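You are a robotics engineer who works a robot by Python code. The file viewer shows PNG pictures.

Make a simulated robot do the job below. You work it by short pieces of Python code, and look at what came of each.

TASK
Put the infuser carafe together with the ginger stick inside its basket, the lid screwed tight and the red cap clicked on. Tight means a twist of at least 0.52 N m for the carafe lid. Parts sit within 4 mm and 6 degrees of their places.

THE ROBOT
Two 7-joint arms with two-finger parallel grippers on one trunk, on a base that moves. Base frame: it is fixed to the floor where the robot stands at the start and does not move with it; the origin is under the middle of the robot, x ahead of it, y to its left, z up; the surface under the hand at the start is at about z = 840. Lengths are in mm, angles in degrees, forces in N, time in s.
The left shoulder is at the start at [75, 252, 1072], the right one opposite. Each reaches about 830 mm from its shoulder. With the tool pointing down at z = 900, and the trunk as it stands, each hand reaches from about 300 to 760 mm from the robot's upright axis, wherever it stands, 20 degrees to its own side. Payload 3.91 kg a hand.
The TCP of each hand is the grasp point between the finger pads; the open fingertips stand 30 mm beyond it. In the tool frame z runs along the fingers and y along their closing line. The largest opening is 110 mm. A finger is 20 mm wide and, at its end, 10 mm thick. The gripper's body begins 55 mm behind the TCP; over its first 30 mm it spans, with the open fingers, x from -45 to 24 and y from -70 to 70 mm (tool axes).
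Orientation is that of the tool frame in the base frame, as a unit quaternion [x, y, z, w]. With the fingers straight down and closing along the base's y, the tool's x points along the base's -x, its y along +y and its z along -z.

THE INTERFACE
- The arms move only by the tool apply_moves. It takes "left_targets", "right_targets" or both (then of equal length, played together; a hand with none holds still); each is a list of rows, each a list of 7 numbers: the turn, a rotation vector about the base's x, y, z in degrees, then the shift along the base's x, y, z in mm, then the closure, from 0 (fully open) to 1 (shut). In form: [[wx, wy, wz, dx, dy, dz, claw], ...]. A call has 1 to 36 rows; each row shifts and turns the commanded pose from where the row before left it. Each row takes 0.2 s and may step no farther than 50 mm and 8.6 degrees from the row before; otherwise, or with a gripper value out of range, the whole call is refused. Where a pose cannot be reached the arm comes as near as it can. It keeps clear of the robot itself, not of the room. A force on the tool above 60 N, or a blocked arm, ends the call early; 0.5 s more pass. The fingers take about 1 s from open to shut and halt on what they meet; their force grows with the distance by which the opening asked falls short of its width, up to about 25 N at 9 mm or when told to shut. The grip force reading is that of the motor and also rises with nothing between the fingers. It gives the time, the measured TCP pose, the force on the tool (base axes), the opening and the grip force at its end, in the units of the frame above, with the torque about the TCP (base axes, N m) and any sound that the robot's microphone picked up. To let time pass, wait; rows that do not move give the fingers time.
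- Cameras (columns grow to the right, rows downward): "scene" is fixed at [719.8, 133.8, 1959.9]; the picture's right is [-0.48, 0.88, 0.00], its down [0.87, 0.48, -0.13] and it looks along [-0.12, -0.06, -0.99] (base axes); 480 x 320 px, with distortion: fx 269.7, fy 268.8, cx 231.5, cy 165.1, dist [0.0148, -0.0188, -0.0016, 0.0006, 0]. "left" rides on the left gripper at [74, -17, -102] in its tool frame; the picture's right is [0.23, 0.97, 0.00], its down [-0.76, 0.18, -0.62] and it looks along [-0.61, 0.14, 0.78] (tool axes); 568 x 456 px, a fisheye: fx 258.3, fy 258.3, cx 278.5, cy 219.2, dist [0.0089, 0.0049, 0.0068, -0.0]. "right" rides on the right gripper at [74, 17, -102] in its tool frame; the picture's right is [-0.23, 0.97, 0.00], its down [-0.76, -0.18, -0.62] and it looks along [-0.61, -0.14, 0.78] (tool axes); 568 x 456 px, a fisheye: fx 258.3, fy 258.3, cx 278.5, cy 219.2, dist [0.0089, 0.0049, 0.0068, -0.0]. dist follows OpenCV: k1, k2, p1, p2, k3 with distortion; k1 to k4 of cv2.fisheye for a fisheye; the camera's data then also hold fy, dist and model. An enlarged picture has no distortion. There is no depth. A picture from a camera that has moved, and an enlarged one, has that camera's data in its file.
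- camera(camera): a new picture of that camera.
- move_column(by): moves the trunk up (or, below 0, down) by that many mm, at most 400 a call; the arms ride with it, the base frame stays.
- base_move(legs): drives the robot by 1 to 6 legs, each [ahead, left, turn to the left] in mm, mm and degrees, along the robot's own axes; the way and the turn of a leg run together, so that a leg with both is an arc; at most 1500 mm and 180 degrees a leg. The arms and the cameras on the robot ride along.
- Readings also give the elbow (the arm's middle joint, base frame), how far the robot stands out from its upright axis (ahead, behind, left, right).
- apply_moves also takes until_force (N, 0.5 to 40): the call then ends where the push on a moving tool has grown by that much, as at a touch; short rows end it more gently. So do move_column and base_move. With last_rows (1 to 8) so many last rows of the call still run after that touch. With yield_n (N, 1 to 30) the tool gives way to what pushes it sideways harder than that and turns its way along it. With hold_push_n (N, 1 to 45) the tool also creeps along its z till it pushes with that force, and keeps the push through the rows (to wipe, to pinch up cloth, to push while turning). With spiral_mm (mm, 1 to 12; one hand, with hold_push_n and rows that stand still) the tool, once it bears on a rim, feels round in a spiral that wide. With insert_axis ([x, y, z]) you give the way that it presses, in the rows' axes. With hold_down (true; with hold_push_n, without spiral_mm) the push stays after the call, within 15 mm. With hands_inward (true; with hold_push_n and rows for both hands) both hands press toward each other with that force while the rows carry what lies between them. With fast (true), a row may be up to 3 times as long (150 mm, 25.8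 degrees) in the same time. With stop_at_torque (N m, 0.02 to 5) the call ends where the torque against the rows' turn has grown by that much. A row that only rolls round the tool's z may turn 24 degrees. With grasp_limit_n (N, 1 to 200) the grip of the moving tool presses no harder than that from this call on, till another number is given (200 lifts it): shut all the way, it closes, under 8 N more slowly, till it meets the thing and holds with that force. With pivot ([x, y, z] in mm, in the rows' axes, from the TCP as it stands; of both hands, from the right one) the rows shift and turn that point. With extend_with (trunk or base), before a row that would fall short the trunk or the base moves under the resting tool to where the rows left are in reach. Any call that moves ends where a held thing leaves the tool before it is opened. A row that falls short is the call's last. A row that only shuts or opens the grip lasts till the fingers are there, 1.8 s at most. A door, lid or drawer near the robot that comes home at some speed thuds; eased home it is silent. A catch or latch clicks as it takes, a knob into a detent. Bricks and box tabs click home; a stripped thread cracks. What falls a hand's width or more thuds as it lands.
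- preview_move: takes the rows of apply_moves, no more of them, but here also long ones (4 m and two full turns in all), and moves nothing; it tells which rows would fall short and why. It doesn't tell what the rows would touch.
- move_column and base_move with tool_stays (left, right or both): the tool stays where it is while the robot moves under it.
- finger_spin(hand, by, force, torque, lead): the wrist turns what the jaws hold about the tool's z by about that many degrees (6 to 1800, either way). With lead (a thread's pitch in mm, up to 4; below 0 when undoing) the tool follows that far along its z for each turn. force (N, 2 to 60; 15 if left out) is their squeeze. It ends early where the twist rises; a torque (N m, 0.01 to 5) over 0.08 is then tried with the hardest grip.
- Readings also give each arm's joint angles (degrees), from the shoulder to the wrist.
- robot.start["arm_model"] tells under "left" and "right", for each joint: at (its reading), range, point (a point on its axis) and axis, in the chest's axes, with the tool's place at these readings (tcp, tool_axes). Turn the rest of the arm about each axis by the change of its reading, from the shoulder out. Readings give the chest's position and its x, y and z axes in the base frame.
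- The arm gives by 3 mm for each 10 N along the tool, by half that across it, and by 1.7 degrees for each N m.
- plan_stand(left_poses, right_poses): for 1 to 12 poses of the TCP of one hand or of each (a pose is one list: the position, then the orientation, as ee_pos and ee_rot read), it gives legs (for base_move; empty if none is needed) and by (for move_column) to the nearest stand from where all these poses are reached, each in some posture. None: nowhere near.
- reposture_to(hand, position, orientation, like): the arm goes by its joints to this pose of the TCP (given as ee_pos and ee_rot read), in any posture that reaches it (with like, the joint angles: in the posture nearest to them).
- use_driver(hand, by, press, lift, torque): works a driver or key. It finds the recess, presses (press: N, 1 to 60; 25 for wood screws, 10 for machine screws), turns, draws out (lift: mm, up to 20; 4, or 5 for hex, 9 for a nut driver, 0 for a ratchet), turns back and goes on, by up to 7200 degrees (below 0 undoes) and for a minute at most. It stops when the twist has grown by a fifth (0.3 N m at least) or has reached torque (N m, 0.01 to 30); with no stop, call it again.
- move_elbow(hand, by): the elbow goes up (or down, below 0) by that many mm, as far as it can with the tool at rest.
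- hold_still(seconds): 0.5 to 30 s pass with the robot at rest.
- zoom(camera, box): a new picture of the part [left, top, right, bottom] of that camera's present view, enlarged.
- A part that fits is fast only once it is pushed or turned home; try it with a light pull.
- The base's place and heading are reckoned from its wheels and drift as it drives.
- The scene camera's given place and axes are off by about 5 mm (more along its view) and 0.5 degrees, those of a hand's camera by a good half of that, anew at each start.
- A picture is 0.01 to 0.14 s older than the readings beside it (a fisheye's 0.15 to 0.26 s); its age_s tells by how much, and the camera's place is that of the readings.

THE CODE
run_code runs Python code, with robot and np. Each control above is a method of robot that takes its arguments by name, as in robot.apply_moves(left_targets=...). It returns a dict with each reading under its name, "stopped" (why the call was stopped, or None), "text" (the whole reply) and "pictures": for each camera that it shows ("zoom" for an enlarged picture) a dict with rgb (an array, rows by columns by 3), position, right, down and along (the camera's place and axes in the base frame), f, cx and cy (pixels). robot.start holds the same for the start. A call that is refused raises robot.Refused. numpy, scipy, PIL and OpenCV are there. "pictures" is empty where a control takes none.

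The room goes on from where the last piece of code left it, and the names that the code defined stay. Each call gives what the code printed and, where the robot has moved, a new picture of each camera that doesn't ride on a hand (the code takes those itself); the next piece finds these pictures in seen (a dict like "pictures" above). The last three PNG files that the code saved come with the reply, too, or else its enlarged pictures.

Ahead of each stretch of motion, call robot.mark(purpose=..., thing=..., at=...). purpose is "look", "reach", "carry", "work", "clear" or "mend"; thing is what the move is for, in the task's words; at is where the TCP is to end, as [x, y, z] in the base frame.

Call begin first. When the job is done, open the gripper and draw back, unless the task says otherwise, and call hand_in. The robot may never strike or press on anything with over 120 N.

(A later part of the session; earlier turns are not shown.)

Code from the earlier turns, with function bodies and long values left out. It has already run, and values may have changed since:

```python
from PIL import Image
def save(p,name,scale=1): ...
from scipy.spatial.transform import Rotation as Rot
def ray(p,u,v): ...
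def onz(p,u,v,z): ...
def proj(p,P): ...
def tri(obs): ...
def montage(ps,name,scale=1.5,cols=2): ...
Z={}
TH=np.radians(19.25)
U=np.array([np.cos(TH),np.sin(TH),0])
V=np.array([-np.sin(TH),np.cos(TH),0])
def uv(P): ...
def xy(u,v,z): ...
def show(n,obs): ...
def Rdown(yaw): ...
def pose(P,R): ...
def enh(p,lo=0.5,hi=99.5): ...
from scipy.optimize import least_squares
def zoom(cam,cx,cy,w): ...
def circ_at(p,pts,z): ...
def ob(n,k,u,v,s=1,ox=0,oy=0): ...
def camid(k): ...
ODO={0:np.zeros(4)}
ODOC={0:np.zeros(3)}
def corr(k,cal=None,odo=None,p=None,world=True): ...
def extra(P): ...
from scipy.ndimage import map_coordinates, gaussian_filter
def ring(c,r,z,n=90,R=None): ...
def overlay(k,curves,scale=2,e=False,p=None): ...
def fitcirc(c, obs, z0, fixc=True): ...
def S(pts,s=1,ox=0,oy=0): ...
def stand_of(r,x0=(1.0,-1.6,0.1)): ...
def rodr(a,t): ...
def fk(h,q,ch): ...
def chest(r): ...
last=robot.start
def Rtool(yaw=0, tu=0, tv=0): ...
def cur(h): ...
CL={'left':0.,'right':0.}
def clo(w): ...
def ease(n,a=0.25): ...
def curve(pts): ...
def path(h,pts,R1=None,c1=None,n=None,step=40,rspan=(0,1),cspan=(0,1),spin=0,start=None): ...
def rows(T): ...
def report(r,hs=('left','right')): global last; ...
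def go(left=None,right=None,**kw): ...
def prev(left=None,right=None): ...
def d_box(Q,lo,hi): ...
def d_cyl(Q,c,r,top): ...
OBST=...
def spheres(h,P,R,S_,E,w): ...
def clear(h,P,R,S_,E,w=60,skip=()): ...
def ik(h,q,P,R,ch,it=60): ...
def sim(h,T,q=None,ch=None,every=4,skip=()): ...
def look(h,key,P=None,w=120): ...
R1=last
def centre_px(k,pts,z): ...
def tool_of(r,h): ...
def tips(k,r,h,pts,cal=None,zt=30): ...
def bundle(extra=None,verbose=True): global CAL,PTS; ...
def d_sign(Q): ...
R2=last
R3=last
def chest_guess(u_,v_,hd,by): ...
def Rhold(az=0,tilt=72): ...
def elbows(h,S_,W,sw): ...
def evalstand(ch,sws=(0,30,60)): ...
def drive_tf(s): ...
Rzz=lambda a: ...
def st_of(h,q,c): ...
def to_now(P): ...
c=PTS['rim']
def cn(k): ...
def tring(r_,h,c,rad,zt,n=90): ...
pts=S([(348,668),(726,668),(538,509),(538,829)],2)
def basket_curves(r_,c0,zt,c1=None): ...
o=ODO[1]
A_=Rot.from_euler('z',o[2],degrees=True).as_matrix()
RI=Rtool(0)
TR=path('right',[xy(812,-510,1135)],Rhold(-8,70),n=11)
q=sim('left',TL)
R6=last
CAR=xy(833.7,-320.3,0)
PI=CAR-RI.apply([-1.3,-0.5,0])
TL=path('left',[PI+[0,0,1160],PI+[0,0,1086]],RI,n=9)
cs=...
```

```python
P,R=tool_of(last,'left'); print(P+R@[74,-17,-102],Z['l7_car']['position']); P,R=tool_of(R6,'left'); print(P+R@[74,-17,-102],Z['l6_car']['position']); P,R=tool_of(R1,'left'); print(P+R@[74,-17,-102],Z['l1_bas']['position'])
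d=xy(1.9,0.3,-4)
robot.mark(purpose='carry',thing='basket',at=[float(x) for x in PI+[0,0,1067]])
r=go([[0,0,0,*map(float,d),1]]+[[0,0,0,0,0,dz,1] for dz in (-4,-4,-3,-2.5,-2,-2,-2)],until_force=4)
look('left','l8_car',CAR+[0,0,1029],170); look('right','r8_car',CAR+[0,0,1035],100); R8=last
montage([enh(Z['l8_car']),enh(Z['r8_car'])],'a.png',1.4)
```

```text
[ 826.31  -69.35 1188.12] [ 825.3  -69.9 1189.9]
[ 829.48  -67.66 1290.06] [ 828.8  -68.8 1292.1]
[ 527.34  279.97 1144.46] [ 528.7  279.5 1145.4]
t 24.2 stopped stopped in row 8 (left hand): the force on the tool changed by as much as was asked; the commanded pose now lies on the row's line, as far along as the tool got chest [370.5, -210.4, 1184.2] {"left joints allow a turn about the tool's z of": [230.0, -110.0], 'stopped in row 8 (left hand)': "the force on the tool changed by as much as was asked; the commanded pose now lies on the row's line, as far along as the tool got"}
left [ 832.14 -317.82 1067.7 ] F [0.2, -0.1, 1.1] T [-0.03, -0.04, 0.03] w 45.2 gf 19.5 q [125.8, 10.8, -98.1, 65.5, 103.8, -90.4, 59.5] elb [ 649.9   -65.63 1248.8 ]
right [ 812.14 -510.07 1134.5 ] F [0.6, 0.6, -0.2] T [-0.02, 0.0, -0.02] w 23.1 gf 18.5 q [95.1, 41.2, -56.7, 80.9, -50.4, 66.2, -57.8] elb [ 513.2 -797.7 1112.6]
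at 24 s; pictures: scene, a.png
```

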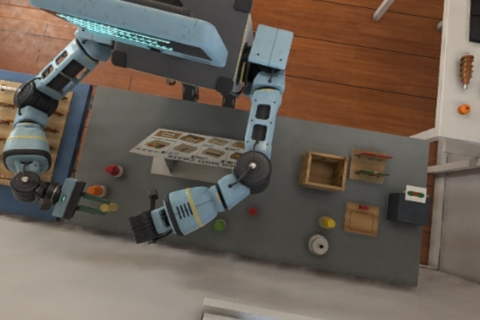

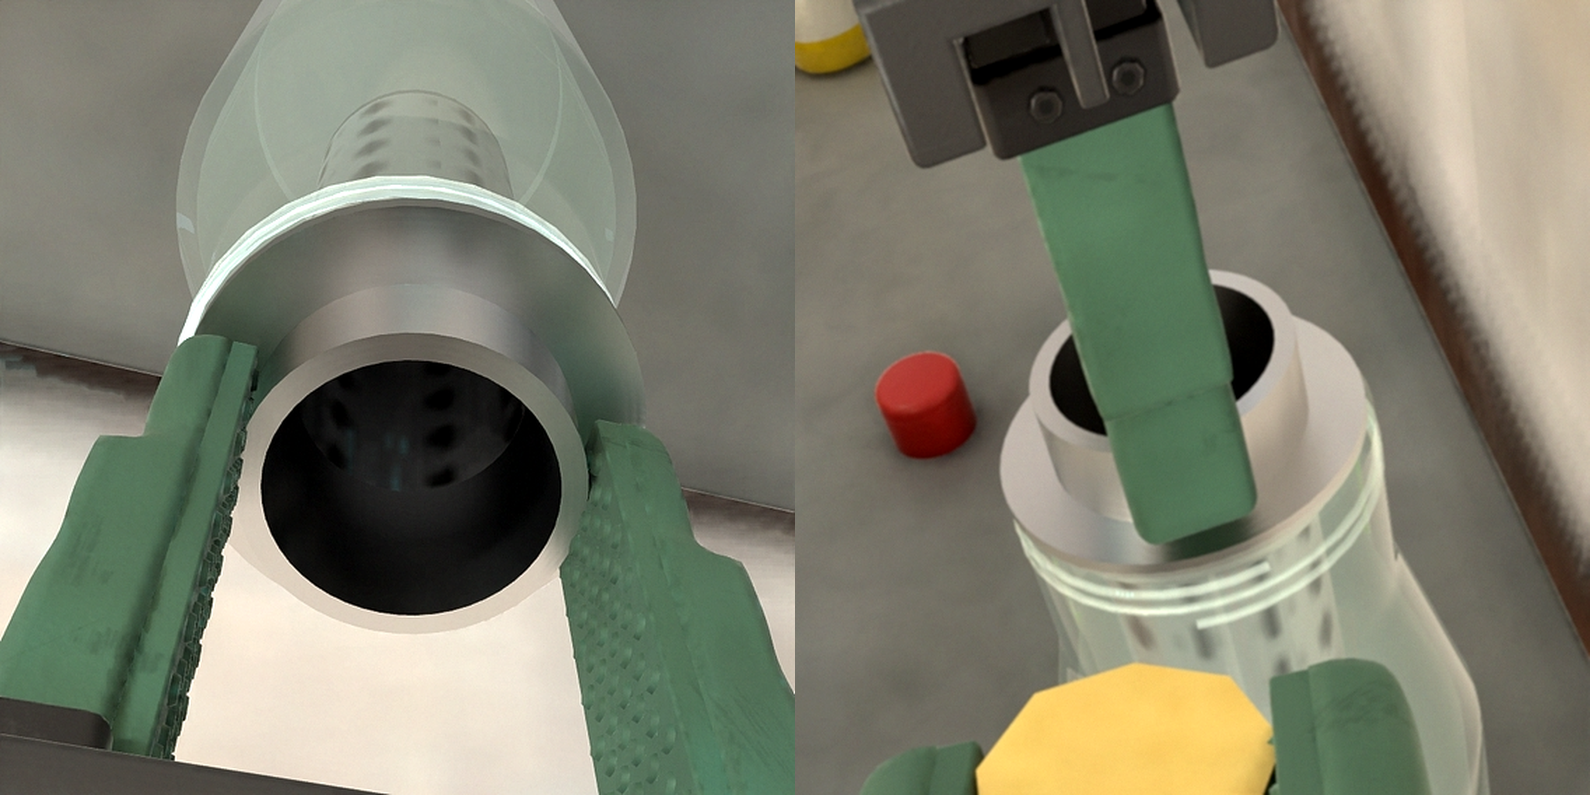

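```python
def edgefit(p,c,r,z,angs,sign=0,span=2.5,sig=1.0,chan=None):
    # radial edge search on a horizontal circle; angs in table-frame degrees; returns points
    g=np.asarray(p['rgb']).astype(float); g=g.mean(2) if chan is None else g@np.array(chan); g=gaussian_filter(g,sig); out=[]
    rs=np.arange(-span,span+.01,0.05)
    for a in np.radians(angs)+TH:
        Q=np.c_[c[0]+(r+rs)*np.cos(a),c[1]+(r+rs)*np.sin(a),np.full(len(rs),z)]; px=proj(p,Q)
        if px.min()<2 or px[:,0].max()>g.shape[1]-3 or px[:,1].max()>g.shape[0]-3: continue
        v=np.gradient(map_coordinates(g,[px[:,1],px[:,0]],order=3)); v=np.abs(v) if sign==0 else v*sign
        out.append(px[np.argmax(v)])
    return np.array(out)
def rfit(p,px,z,r=None):
    Q=np.array([onz(p,a,b,z)[:2] for a,b in px]); c0,r0=circ_at(p,px,z)
    if r is None: s=least_squares(lambda x:np.linalg.norm(Q-x[:2],axis=1)-x[2],[*c0,r0],loss='cauchy',f_scale=.2); return s.x[:2],s.x[2],np.median(np.abs(s.fun))
    s=least_squares(lambda x:np.linalg.norm(Q-x,axis=1)-r,c0,loss='cauchy',f_scale=.2); return s.x,r,np.median(np.abs(s.fun))
def uv2(c): return uv([c[0],c[1],0])[:2]
pl=cn('l8_car'); pr=cn('r8_car')
cl_,rl=circ_at(pl,S([(261,487),(561,487),(411,361),(411,614)],1.4),1047.5); print(uv2(cl_),rl)
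cr_,rr=circ_at(pr,S([(1050,390),(1274,325),(1108,435),(1216,283),(1236,402),(1075,335)],1.4,795),1047.5); print(uv2(cr_),rr)
for k,p,c_,f in (('l8_car',pl,cl_,'a.png'),('r8_car',pr,cr_,'b.png')):
    cs=[ring(c_,20,1047.5),ring(c_,33.67,1032.7),ring(c_,34.3,1020),ring(c_,47.7,941),ring(c_,34.3,1026)]
    Image.fromarray(overlay(k,cs,2.4,True,p=p)).save(f)
```

```text
[ 832.65 -317.4 ] 19.83514178933714
[ 834.85 -318.11] 19.769359368914092
at 24 s; pictures: a.png, b.png
```

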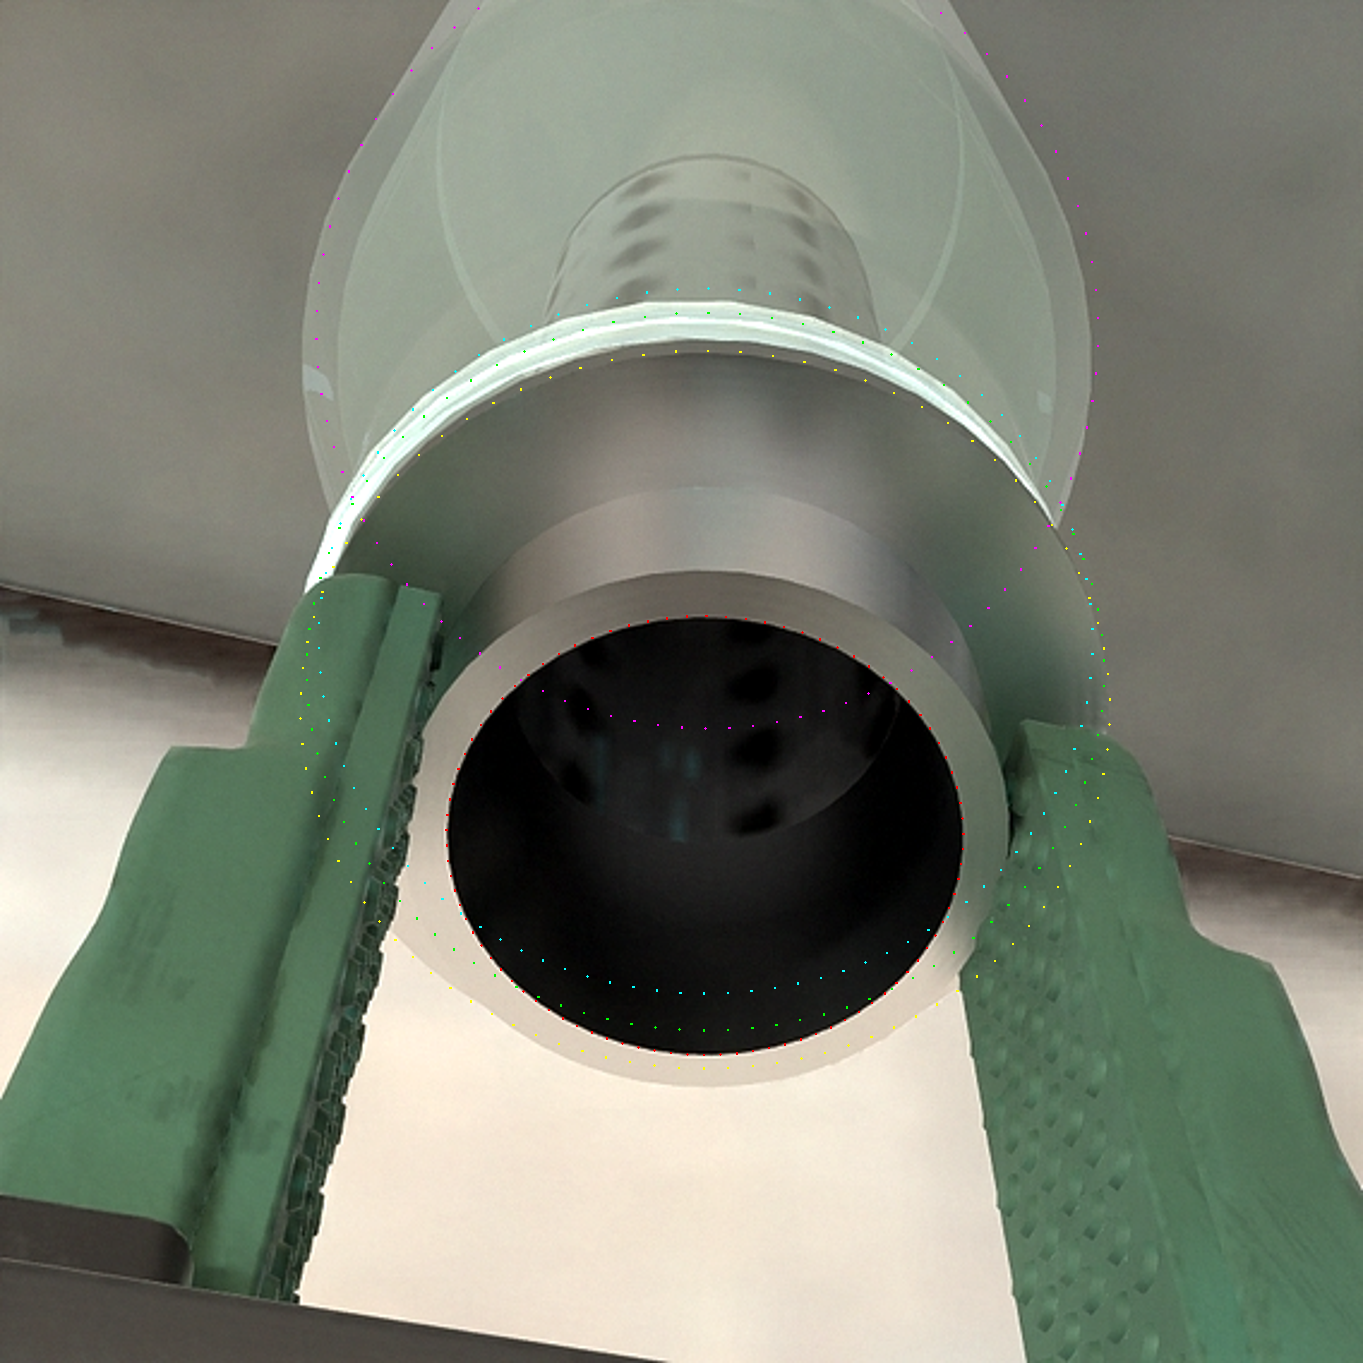

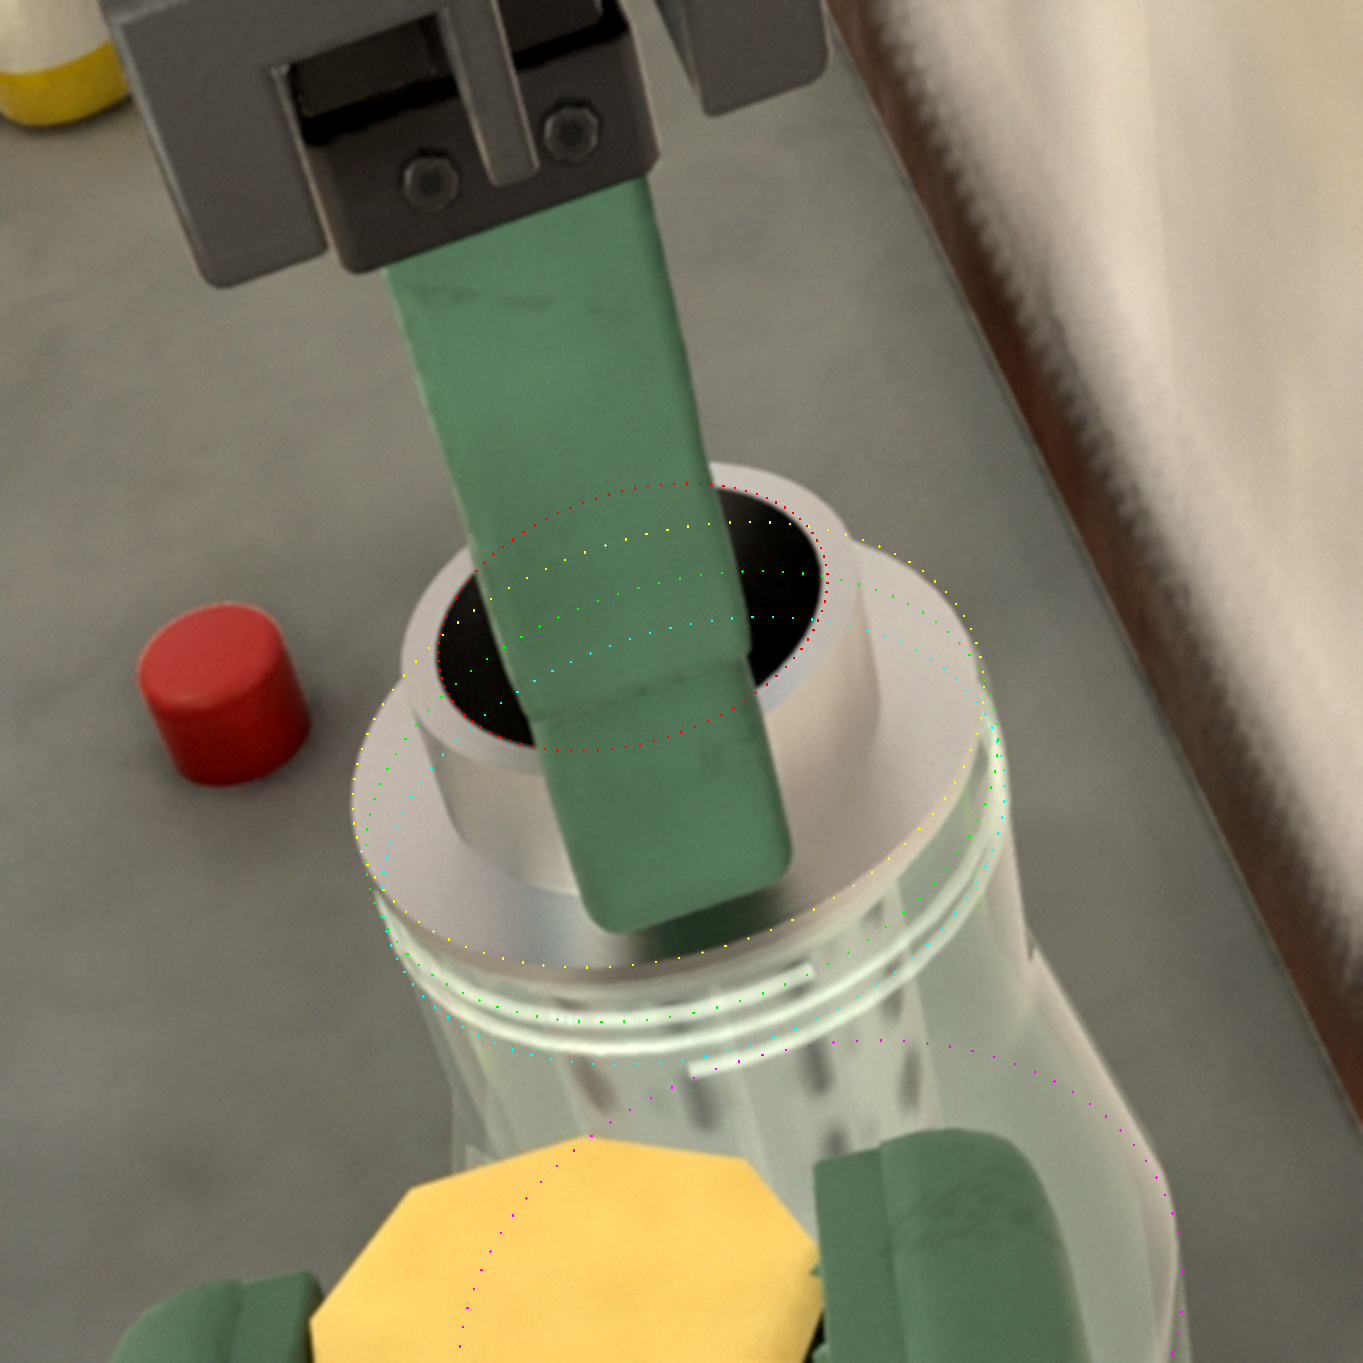

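```python
robot.mark(purpose='work',thing='basket',at=[float(x) for x in PI+[0,0,1066]])
d=xy(0.2,-1.2,0)
r=go([[0,0,0,*map(float,d),1]]+[[0,0,0,0,0,-1.5,1]]*3,until_force=12)
look('left','l9_car',CAR+[0,0,1029],170); look('right','r9_car',CAR+[0,0,1035],100); R9=last
montage([enh(Z['l9_car']),enh(Z['r9_car'])],'a.png',1.4)
```

```text
t 25.2 stopped None chest [370.7, -209.6, 1183.2] {"left joints allow a turn about the tool's z of": [230.0, -110.0]}
left [ 832.72 -319.82 1068.1 ] F [-0.2, 1.1, 7.7] T [-0.06, 0.0, -0.03] w 45.2 gf 19.6 q [125.6, 10.5, -97.9, 65.1, 103.7, -90.4, 59.4] elb [ 652.58  -72.5  1245.9 ]
right [ 811.64 -510.   1134.7 ] F [0.4, -0.6, -0.9] T [-0.04, 0.02, 0.01] w 23.1 gf 18.7 q [95.0, 41.2, -56.7, 80.9, -50.4, 66.2, -57.8] elb [ 513.2 -797.7 1112.6]
at 25 s; pictures: scene, a.png
```

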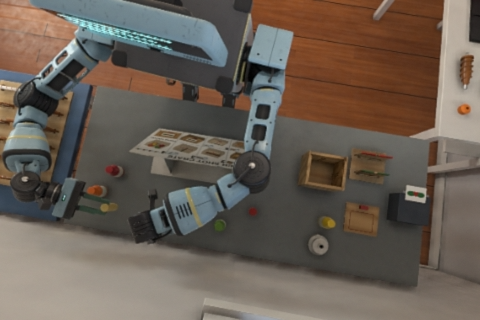

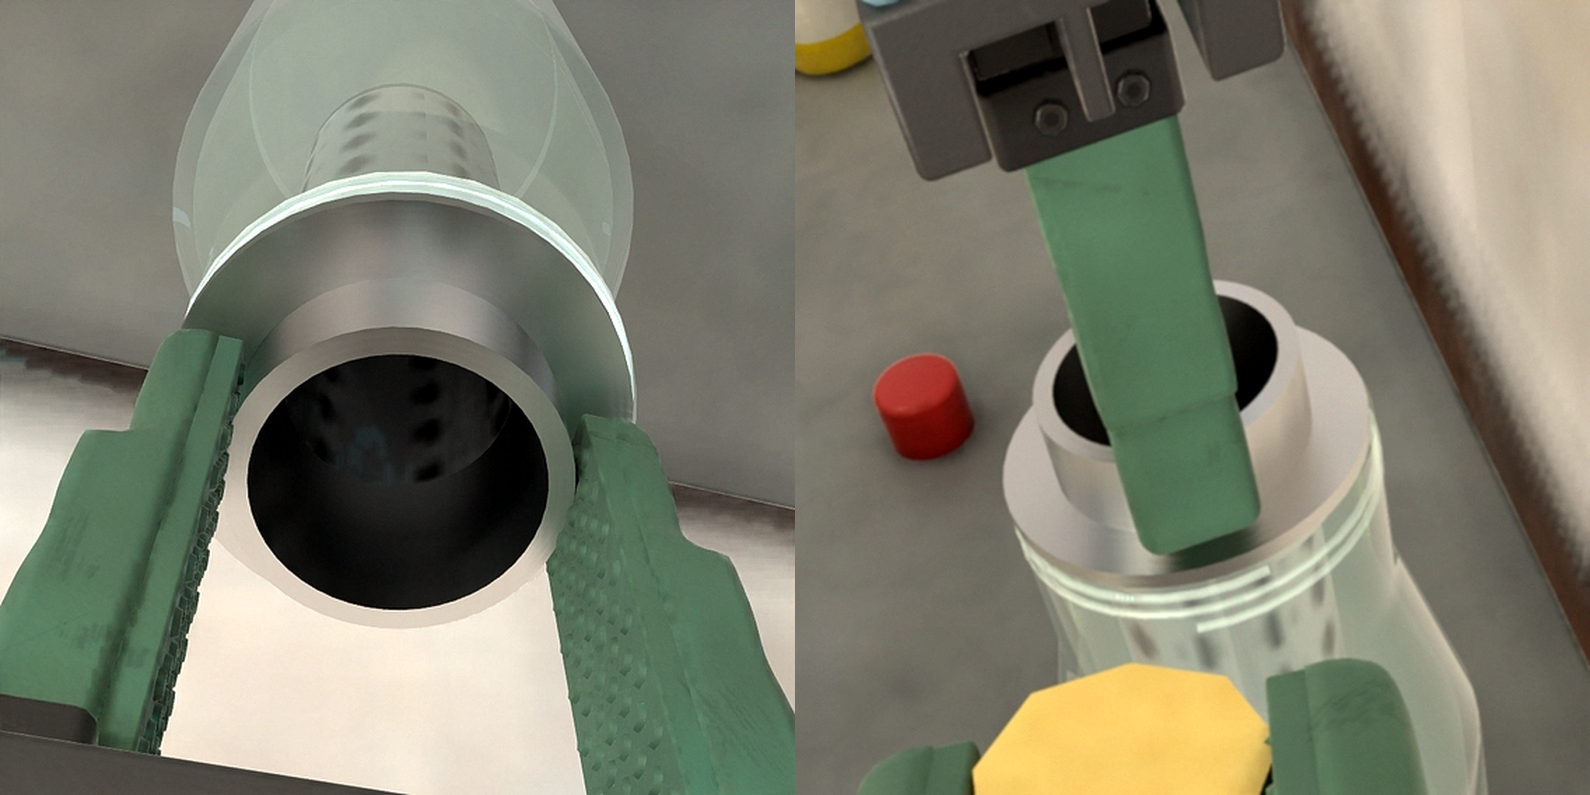

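```python
P2,M2=tool_of(R2,'right')
G0=M2.T@(xy(442.4,-330.8,851)-P2); G1=M2.T@(xy(441.5,-404,851)-P2); print(G0,G1); G1[1]-=G0[1]; G0[1]=0
def stick_curves(r_):
    P,M=tool_of(r_,'right'); a=(G1-G0)/np.linalg.norm(G1-G0); b=np.cross(a,[0,1,0]); c_=np.cross(a,b); t=np.linspace(0,6.283,50)[:,None]
    return [(g+12*(b*np.cos(t)+c_*np.sin(t)))@M.T+P for g in (G0,G1)]
P,M=tool_of(last,'right'); look('right','r9_gin',P+M@(M2.T@(xy(443,-355,852)-P2)),160)
montage([overlay('r2_gin',stick_curves(R2),1.3,p=cn('r2_gin')),overlay('r9_gin',stick_curves(last),1.3,p=cn('r9_gin'))],'a.png',1)
CAR=xy(834,-319.5,0)
LID=to_now(PTS['spout'])*[1,1,0]; RL=Rtool(100)
RH=Rhold(-8,70); print('stick dir',uv(RH.apply(G1-G0)))
PD=CAR-RH.apply((G0+G1)/2)*[1,1,0]; print(uv(PD),RH.apply(G1)[2])
CL['left']=clo(78)
P0=cur('left')[0]
TL=path('left',[P0+[0,0,70],xy(835,-180,1150),xy(845,200,1100),LID+[0,0,1020],LID+[0,0,955]],RL,n=22,rspan=(0.05,0.97))
TR0=path('right',[PD+[0,0,1150]-V*60,PD+[0,0,1138]],RH,n=12); TR=[TR0[0]]*10+TR0
print(np.linalg.norm(np.array(rows(TL))[:,:3],axis=1).max(),np.linalg.norm(np.array(rows(TL))[:,3:6],axis=1).max())
q=sim('left',TL,every=2); sim('left',[(LID+[0,0,892],RL,clo(78))],q); sim('right',TR); prev(TL,TR); CL['left']=1
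```

```text
[ 9.45  0.48 20.72] [-59.41  -0.64  45.55]
stick dir [ -1.14  -0.06 -73.2 ]
[ 831.41 -341.95    0.  ] -71.4020908722696
6.268027573115267 41.28832429692236
0 [ 833. -320. 1068.] q [126.  11. -98.  65. 104. -91.  59.] e0.000 elb [ 650.  -71. 1247.] [(8, 'fing', 'carafe'), (77, 'upper', 'sign')]
2 [ 833. -318. 1090.] q [128.  10. -97.  64. 105. -93.  59.] e0.000 elb [ 648.  -72. 1258.] [(30, 'fing', 'carafe'), (86, 'upper', 'sign')]
4 [ 833. -291. 1132.] q [131.  14. -96.  65. 107. -96.  62.] e0.000 elb [ 641.  -53. 1279.] [(72, 'fing', 'carafe'), (104, 'upper', 'sign')]
6 [ 835. -215. 1145.] q [134.  24. -97.  72. 107. -98.  71.] e0.000 elb [ 629.   10. 1285.] [(87, 'fing', 'carafe'), (118, 'upper', 'sign')]
8 [ 836. -132. 1141.] q [135.  35. -99.  77. 107. -98.  77.] e0.000 elb [ 608.   70. 1280.] [(130, 'fing', 'carafe'), (136, 'upper', 'sign')]
10 [ 838.  -50. 1132.] q [ 135.   44. -101.   78.  105.  -98.   81.] e0.000 elb [ 584.  116. 1270.] [(154, 'fore', 'sign'), (156, 'upper', 'sign')]
12 [ 841.   32. 1122.] q [ 136.   52. -103.   75.  102.  -99.   84.] e0.000 elb [ 560.  150. 1259.] [(170, 'fore', 'sign'), (173, 'upper', 'sign')]
14 [ 843.  113. 1108.] q [ 135.   56. -105.   68.  100.  -98.   84.] e0.000 elb [ 543.  170. 1248.] [(181, 'fing', 'yellow'), (183, 'upper', 'sign')]
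16 [ 845.  192. 1084.] q [ 133.   58. -107.   57.   98.  -96.   83.] e0.000 elb [ 539.  177. 1236.] [(129, 'fing', 'yellow'), (184, 'upper', 'sign')]
18 [ 847.  241. 1027.] q [ 126.   58. -108.   47.   99.  -90.   86.] e0.000 elb [ 545.  177. 1212.] [(66, 'fing', 'yellow'), (148, 'body', 'yellow')]
20 [847. 251. 977.] q [ 120.   58. -108.   45.  101.  -84.   91.] e0.000 elb [ 549.  176. 1191.] [(24, 'fing', 'yellow'), (97, 'body', 'yellow')]
22 [847. 252. 955.] q [ 117.   58. -108.   44.  102.  -82.   91.] e0.000 elb [ 551.  174. 1182.] [(20, 'fing', 'yellow'), (75, 'body', 'yellow')]
0 [847. 252. 892.] q [ 109.   55. -108.   40.  105.  -75.   89.] e0.001 elb [ 559.  165. 1153.] [(12, 'fing', 'yellow'), (13, 'body', 'yellow')]
0 [ 812. -510. 1135.] q [ 95.  41. -57.  81. -50.  66. -58.] e0.000 elb [ 514. -797. 1111.] [(142, 'body', 'sign'), (154, 'fing', 'carafe')]
4 [ 812. -510. 1135.] q [ 95.  41. -57.  81. -50.  66. -58.] e0.000 elb [ 514. -797. 1111.] [(142, 'body', 'sign'), (154, 'fing', 'carafe')]
8 [ 812. -510. 1135.] q [ 95.  41. -57.  81. -50.  66. -58.] e0.000 elb [ 514. -797. 1111.] [(142, 'body', 'sign'), (154, 'fing', 'carafe')]
12 [ 814. -496. 1137.] q [ 96.  40. -57.  81. -51.  65. -56.] e0.001 elb [ 520. -791. 1112.] [(135, 'body', 'sign'), (143, 'fing', 'carafe')]
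16 [ 825. -426. 1143.] q [ 98.  32. -60.  80. -55.  59. -52.] e0.000 elb [ 548. -756. 1117.] [(103, 'fing', 'carafe'), (118, 'body', 'sign')]
20 [ 831. -357. 1140.] q [100.  24. -64.  78. -59.  54. -48.] e0.000 elb [ 572. -715. 1120.] [(91, 'fing', 'carafe'), (101, 'fore', 'sign')]
22 [ 831. -342. 1138.] q [100.  23. -64.  78. -60.  52. -47.] e0.000 elb [ 576. -706. 1120.] [(89, 'fing', 'carafe'), (92, 'fore', 'sign')]
every row is in reach
at 25 s; pictures: scene, a.png
```

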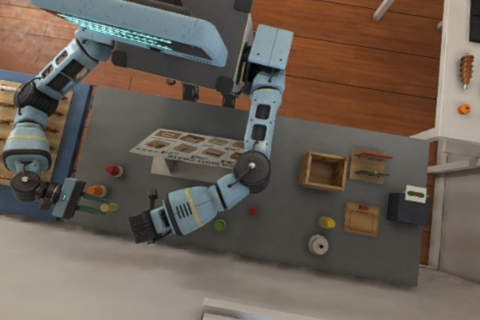

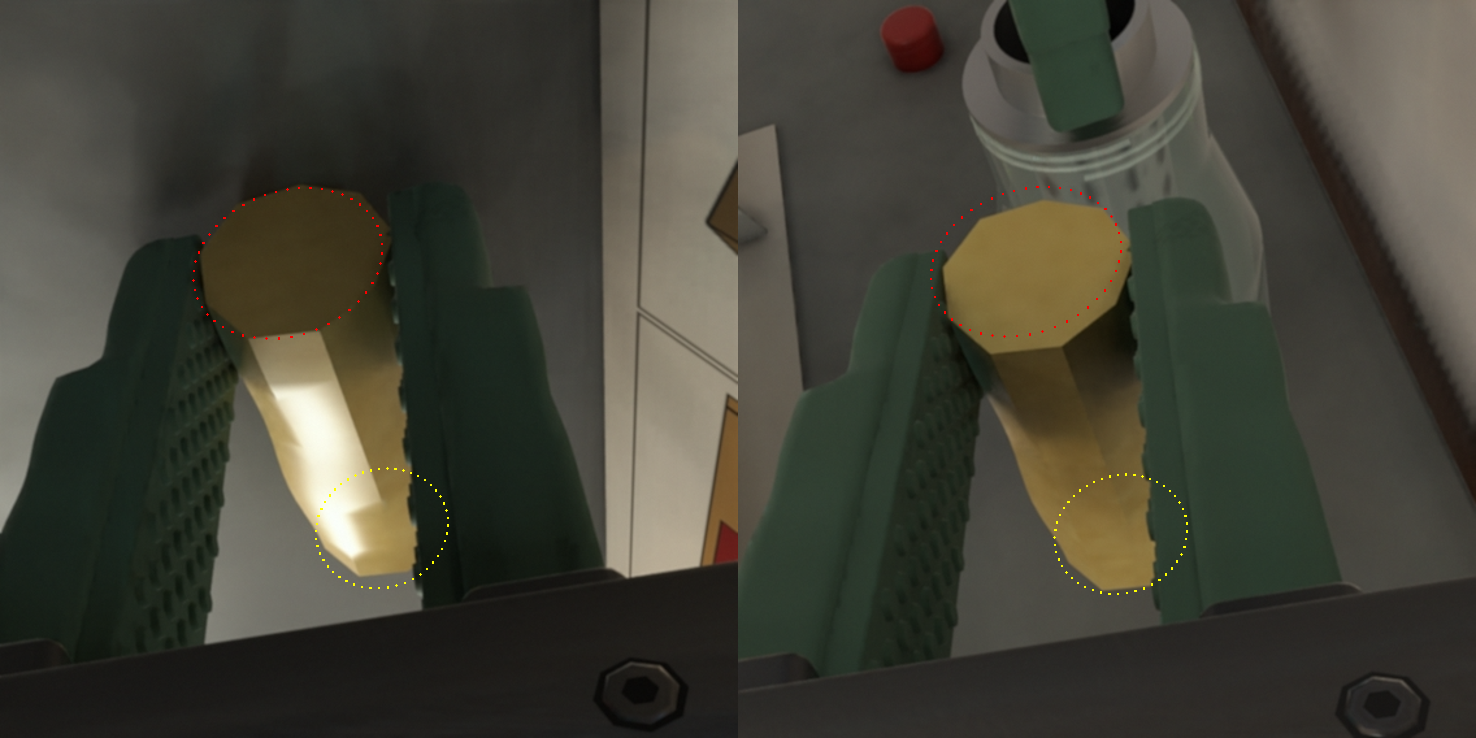

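```python
robot.mark(purpose='clear',thing='basket',at=[float(x) for x in P0+[0,0,70]])
r=go([[0,0,0,0,0,2,clo(72)],[0,0,0,0,0,0,clo(72)]])
assert r['left_grip_width']>60
P0=cur('left')[0]
TL=path('left',[P0+[0,0,70],xy(835,-180,1150),xy(845,200,1100),LID+[0,0,1020],LID+[0,0,965]],RL,n=21,rspan=(0.05,0.97))
TR0=path('right',[PD+[0,0,1150]-V*60,PD+[0,0,1134]],RH,n=12); TR=[TR0[0]]*9+TR0
robot.mark(purpose='carry',thing='ginger stick (right hand), while the left hand reaches for the lid',at=[float(x) for x in PD+[0,0,1072]])
r=go(TL,TR); R10=last
look('left','l10_lid',LID+[0,0,880],170); look('right','r10_car',CAR+[0,0,1065],150); Z['s10']=zoom('scene',168,220,50)
cs=[ring(LID,11.4,892),ring(LID,29.2,880),ring(LID,39,855.5),ring(LID,39,838.5)]
Image.fromarray(overlay('l10_lid',cs,2,p=cn('l10_lid'))).save('a.png')
cs=[ring(CAR,20,1047.5),ring(CAR,33.67,1032.7)]+stick_curves(last)
Image.fromarray(overlay('r10_car',cs,2,p=cn('r10_car'))).save('b.png'); save(Z['s10'],'c.png',2)
```

```text
t 25.9 stopped None chest [371.0, -209.5, 1183.0] {"left joints allow a turn about the tool's z of": [230.0, -110.0]}
left [ 833.88 -320.44 1063.8 ] F [0.2, 0.2, 0.3] T [0.01, 0.01, 0.0] w 72.0 gf 0.0 q [125.5, 10.3, -98.0, 64.9, 103.6, -90.5, 59.3] elb [ 653.23  -73.68 1245.3 ]
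right [ 811.89 -509.88 1135.  ] F [0.1, -0.2, 0.1] T [0.02, -0.01, -0.01] w 23.1 gf 18.1 q [95.1, 41.2, -56.7, 80.9, -50.4, 66.2, -57.8] elb [ 513.2 -797.7 1112.6]
t 30.5 stopped None chest [370.5, -209.0, 1184.5] {"left joints allow a turn about the tool's z of": [260.0, -80.0], "right joints allow a turn about the tool's z of": [280.0, -130.0]}
left [847.33 251.93 964.4 ] F [0.9, 0.5, -0.1] T [-0.02, -0.03, 0.0] w 72.0 gf 0.0 q [118.6, 57.9, -108.6, 44.8, 101.9, -83.1, 91.0] elb [ 549.87  176.9  1188.5 ]
right [ 830.27 -340.79 1133.3 ] F [-0.6, -0.3, -0.3] T [0.01, -0.02, 0.01] w 23.1 gf 18.7 q [99.5, 22.7, -64.1, 78.3, -60.8, 52.5, -47.0] elb [ 576.46 -705.71 1115.4 ]
at 31 s; pictures: scene, a.png, b.png, c.png
```

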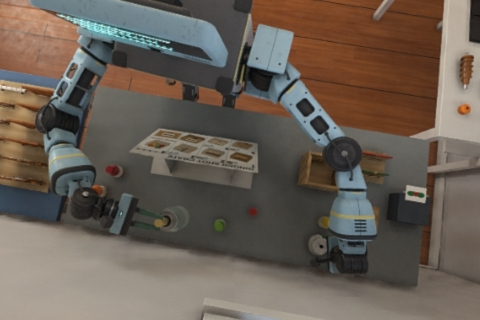

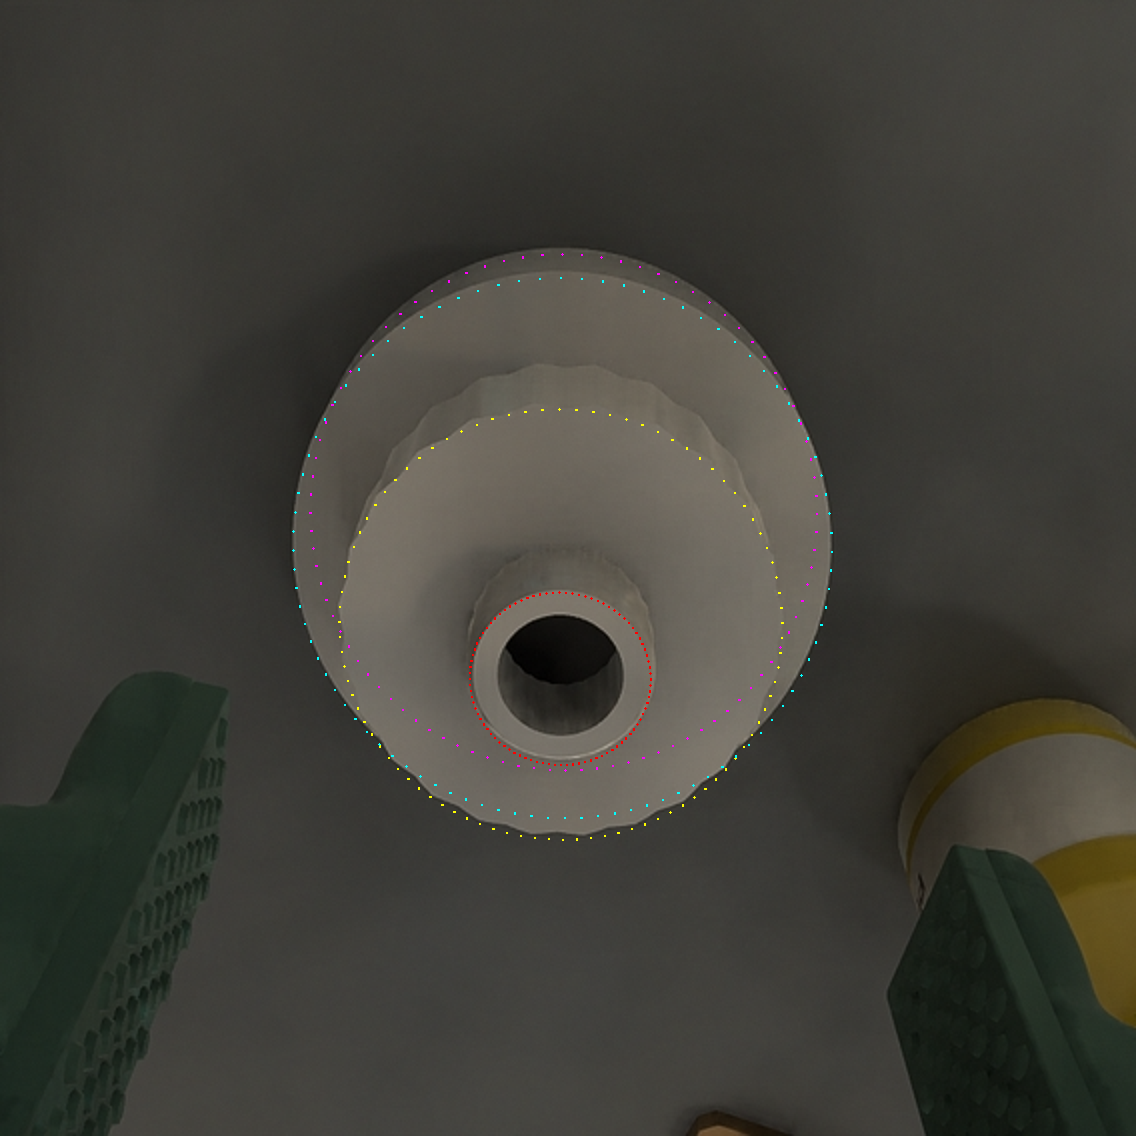

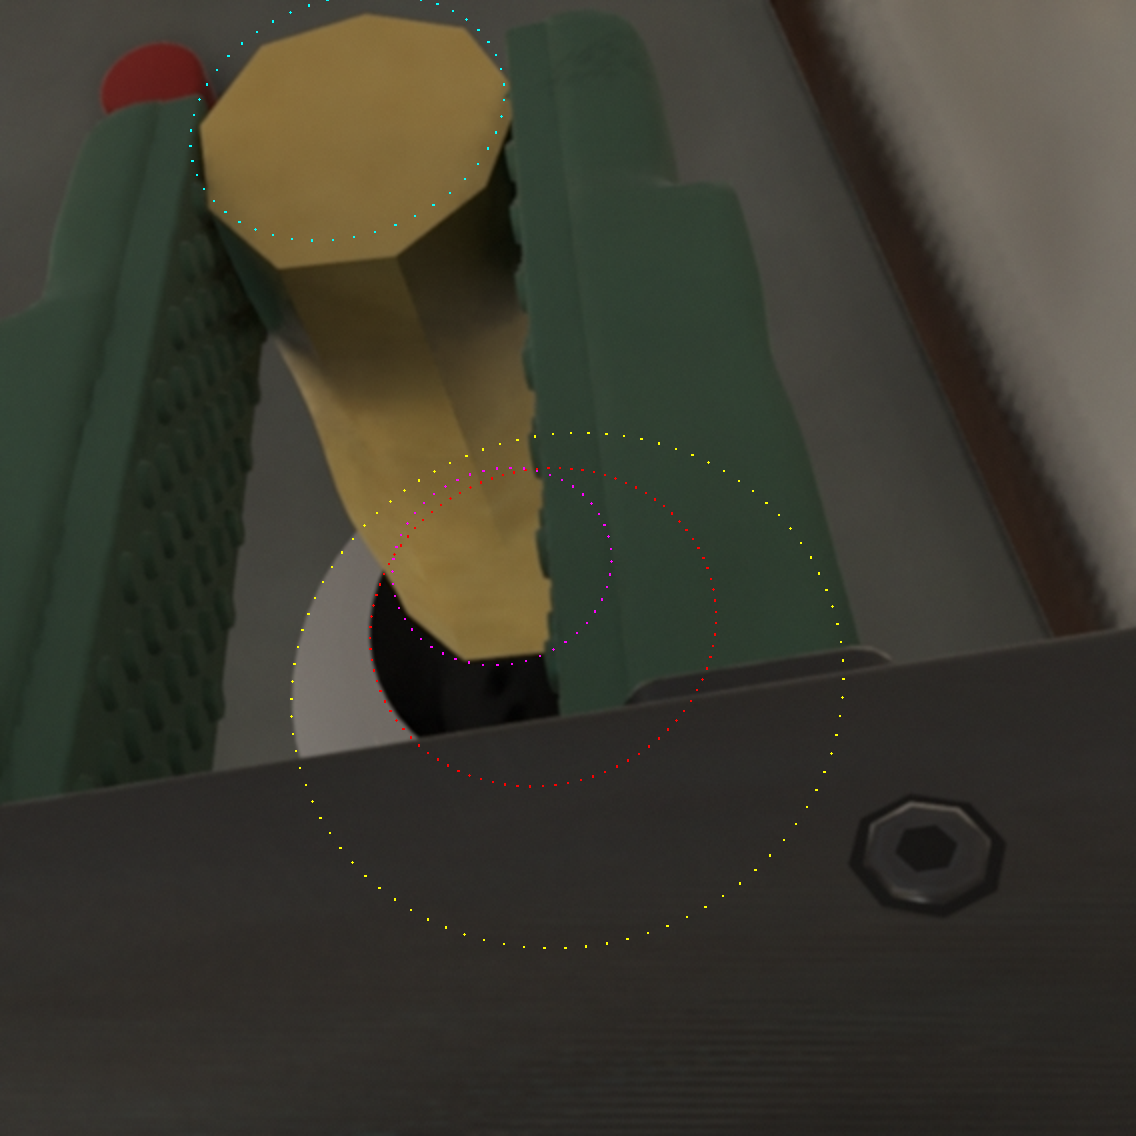

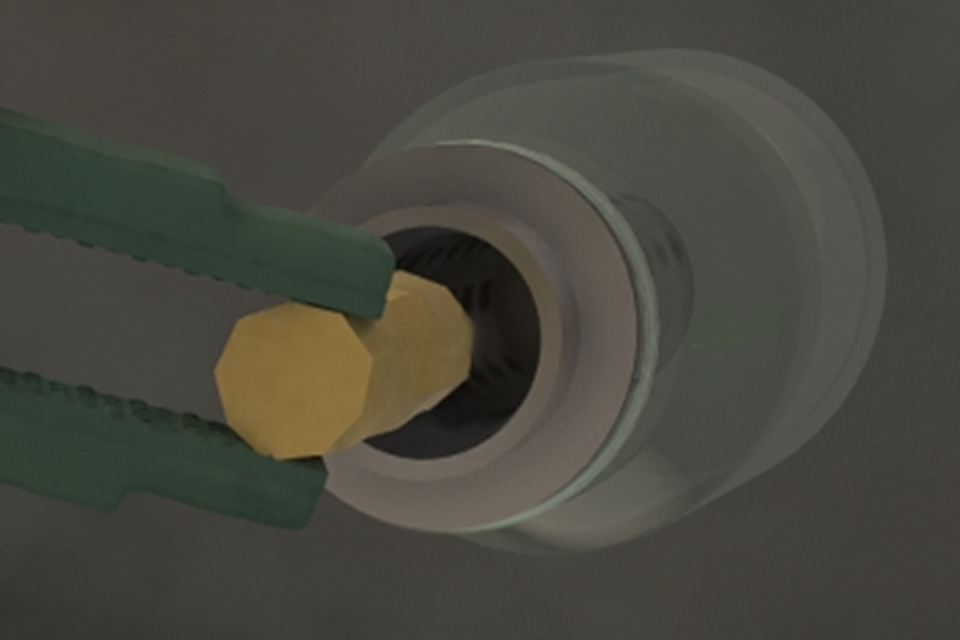

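```python
def swivel_to(h,q,ch,dz):
    P,R,pts,ax=fk(h,q,ch); z0=pts[3][2]; q=np.array(q,float)
    for _ in range(400):
        p,r_,pts,ax=fk(h,q,ch)
        if abs(pts[3][2]-z0-dz)<1.5: break
        J=np.r_[np.cross(ax,p-pts).T/200,ax.T]; n=np.linalg.svd(J)[2][-1]
        g=np.cross(ax[:3],pts[3]-pts[:3])[:,2]@n[:3]; q=q+0.5*n*np.sign(g)*np.sign(z0+dz-pts[3][2]); q,_=ik(h,q,P,R,ch)
    return q
ch=chest(last)
for az,tilt in [(-8,74),(-15,74),(0,74)]:
  RHo=Rhold(az,tilt); PH=CAR+[0,0,933]-RHo.apply([0,0,19])
  cam=PH+RHo.apply([74,17,-102]); print(az,tilt,'cam d,z',np.linalg.norm((cam-CAR)[:2]),cam[2],'body',[ (np.linalg.norm((PH+RHo.apply(b)-CAR)[:2]).round(),(PH+RHo.apply(b))[2].round()) for b in ([24,0,-55],[-45,0,-55])])
  for dz in (100,130,160):
    q=swivel_to('right',last['right_joint angles'],ch,dz)
    hz=RHo.apply([0,0,1])*[1,1,0]; hz/=np.linalg.norm(hz)
    T=path('right',[PD+[0,0,1072]])+path('right',[PD+[0,0,1076]-hz*75,PH-hz*75,PH],RHo,start=(PD+[0,0,1072],RH),n=14)
    worst=[]
    for P,R,c_ in T:
        q,e=ik('right',q,P,R.as_matrix(),ch); p,r_,pts,ax=fk('right',q,ch); cl=[x for x in clear('right',p,r_,pts[1],pts[3],110) if x[2]!='carafe']; worst.append(cl[0])
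    print('  ',dz,q.round(),uv(pts[3]).round(),min(worst),cl[:3])
```

```text
-8 74 cam d,z 97.41038604118509 1037.4854855532926 body [(np.float64(65.0), np.float64(976.0)), (np.float64(84.0), np.float64(910.0))]
   100 [ 95.  22. -93.  68. -19.  38. -94.] [ 569. -696. 1077.] (16, 'fore', 'red') [(16, 'fore', 'red'), (38, 'fore', 'orange'), (72, 'body', 'table')]
   130 [ 100.   21. -103.   68.   -4.   37. -103.] [ 577. -693. 1101.] (24, 'fore', 'red') [(25, 'fore', 'red'), (43, 'fore', 'orange'), (72, 'body', 'table')]
   160 [ 106.   19. -114.   68.   13.   37. -113.] [ 585. -686. 1127.] (31, 'fore', 'red') [(33, 'fore', 'red'), (49, 'fore', 'orange'), (72, 'body', 'table')]
-15 74 cam d,z 97.4103860411851 1037.4854855532926 body [(np.float64(65.0), np.float64(976.0)), (np.float64(84.0), np.float64(910.0))]
   100 [ 94.  25. -94.  75. -20.  27. -91.] [ 561. -712. 1076.] (12, 'fore', 'red') [(13, 'fore', 'red'), (45, 'fore', 'orange'), (72, 'body', 'table')]
   130 [  99.   24. -102.   75.   -4.   25. -102.] [ 569. -709. 1098.] (18, 'fore', 'red') [(19, 'fore', 'red'), (49, 'fore', 'orange'), (72, 'body', 'table')]
   160 [ 105.   22. -111.   75.   14.   26. -115.] [ 577. -703. 1122.] (25, 'fore', 'red') [(26, 'fore', 'red'), (53, 'fore', 'orange'), (72, 'body', 'table')]
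0 74 cam d,z 97.4103860411851 1037.4854855532926 body [(np.float64(65.0), np.float64(976.0)), (np.float64(84.0), np.float64(910.0))]
   100 [ 95.  17. -93.  57. -18.  52. -97.] [ 579. -670. 1078.] (22, 'fore', 'red') [(22, 'fore', 'red'), (37, 'fore', 'orange'), (72, 'body', 'table')]
   130 [ 101.   16. -104.   57.   -4.   51. -104.] [ 586. -667. 1101.] (30, 'fore', 'red') [(31, 'fore', 'red'), (42, 'fore', 'orange'), (72, 'body', 'table')]
   160 [ 106.   14. -116.   57.   11.   51. -112.] [ 593. -659. 1125.] (39, 'fore', 'orange') [(40, 'fore', 'red'), (48, 'fore', 'orange'), (72, 'body', 'table')]
at 31 s; pictures: none, as the robot has not moved
```

```python
robot.mark(purpose='carry',thing='ginger stick',at=[float(x) for x in PD+[0,0,1073]])
r=robot.move_elbow(hand='right',by=185); report(r)
look('right','r11_car',CAR+[0,0,1065],150); Z['s11']=zoom('scene',168,220,50); R11=last
print(np.degrees((cur('right')[1]*RH.inv()).as_rotvec()))
cs=[ring(CAR,20,1047.5),ring(CAR,33.67,1032.7)]+stick_curves(last)
montage([overlay('r11_car',cs,1,p=cn('r11_car')),Z['s11']],'a.png',1.4)
err=cur('right')[0]-(PD+[0,0,1134]); print(uv(err))
if np.linalg.norm(err[:2])<4:
    LID=LID+V*-0.5
    PD2=PD+U*0.6
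    TR=path('right',[PD2+[0,0,1122],PD2+[0,0,1074]],RH,n=9); TL=path('left',[LID+[0,0,935],LID+[0,0,893]],RL,n=9)
    robot.mark(purpose='carry',thing='ginger stick (right hand), while the left hand reaches for the lid',at=[float(x) for x in PD2+[0,0,1074]])
    r=go(TL,TR); R12=last
    look('right','r12_car',CAR+[0,0,1047],190); look('left','l12_lid',LID+[0,0,870],230)
    montage([Z['r12_car'],Z['l12_lid']],'b.png',1.4)
```

```text
t 33.0 stopped None chest [371.3, -208.8, 1185.2] {}
left [847.74 251.57 964.5 ] F [0.8, 0.4, 0.0] T [0.0, 0.0, -0.02] w 72.0 gf 0.0 q [118.6, 57.7, -109.6, 44.5, 102.6, -82.7, 90.8] elb [ 550.02  174.63 1185.9 ]
right [ 831.7  -342.45 1133.1 ] F [0.1, 0.1, -0.1] T [0.02, 0.04, 0.0] w 23.1 gf 19.0 q [138.5, 17.7, -130.6, 78.0, 28.5, 40.3, -101.5] elb [ 564.07 -679.03 1301.  ]
[-0.38 -0.01  0.17]
[ 0.29 -0.5  -0.9 ]
t 35.2 stopped None chest [370.1, -209.6, 1182.5] {"left joints allow a turn about the tool's z of": [260.0, -80.0], "right joints allow a turn about the tool's z of": [290.0, -120.0]}
left [844.89 251.3  894.  ] F [0.5, -0.4, -0.4] T [0.0, -0.05, -0.03] w 72.0 gf 0.0 q [109.6, 56.5, -107.6, 42.5, 104.0, -75.0, 90.2] elb [ 555.53  170.69 1156.  ]
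right [ 832.69 -341.42 1073.7 ] F [1.0, 0.1, -0.2] T [-0.04, 0.01, -0.06] w 23.1 gf 18.5 q [130.3, 19.0, -126.8, 77.5, 24.4, 37.5, -105.0] elb [ 578.63 -689.2  1254.8 ]
at 35 s; pictures: scene, a.png, b.png
```

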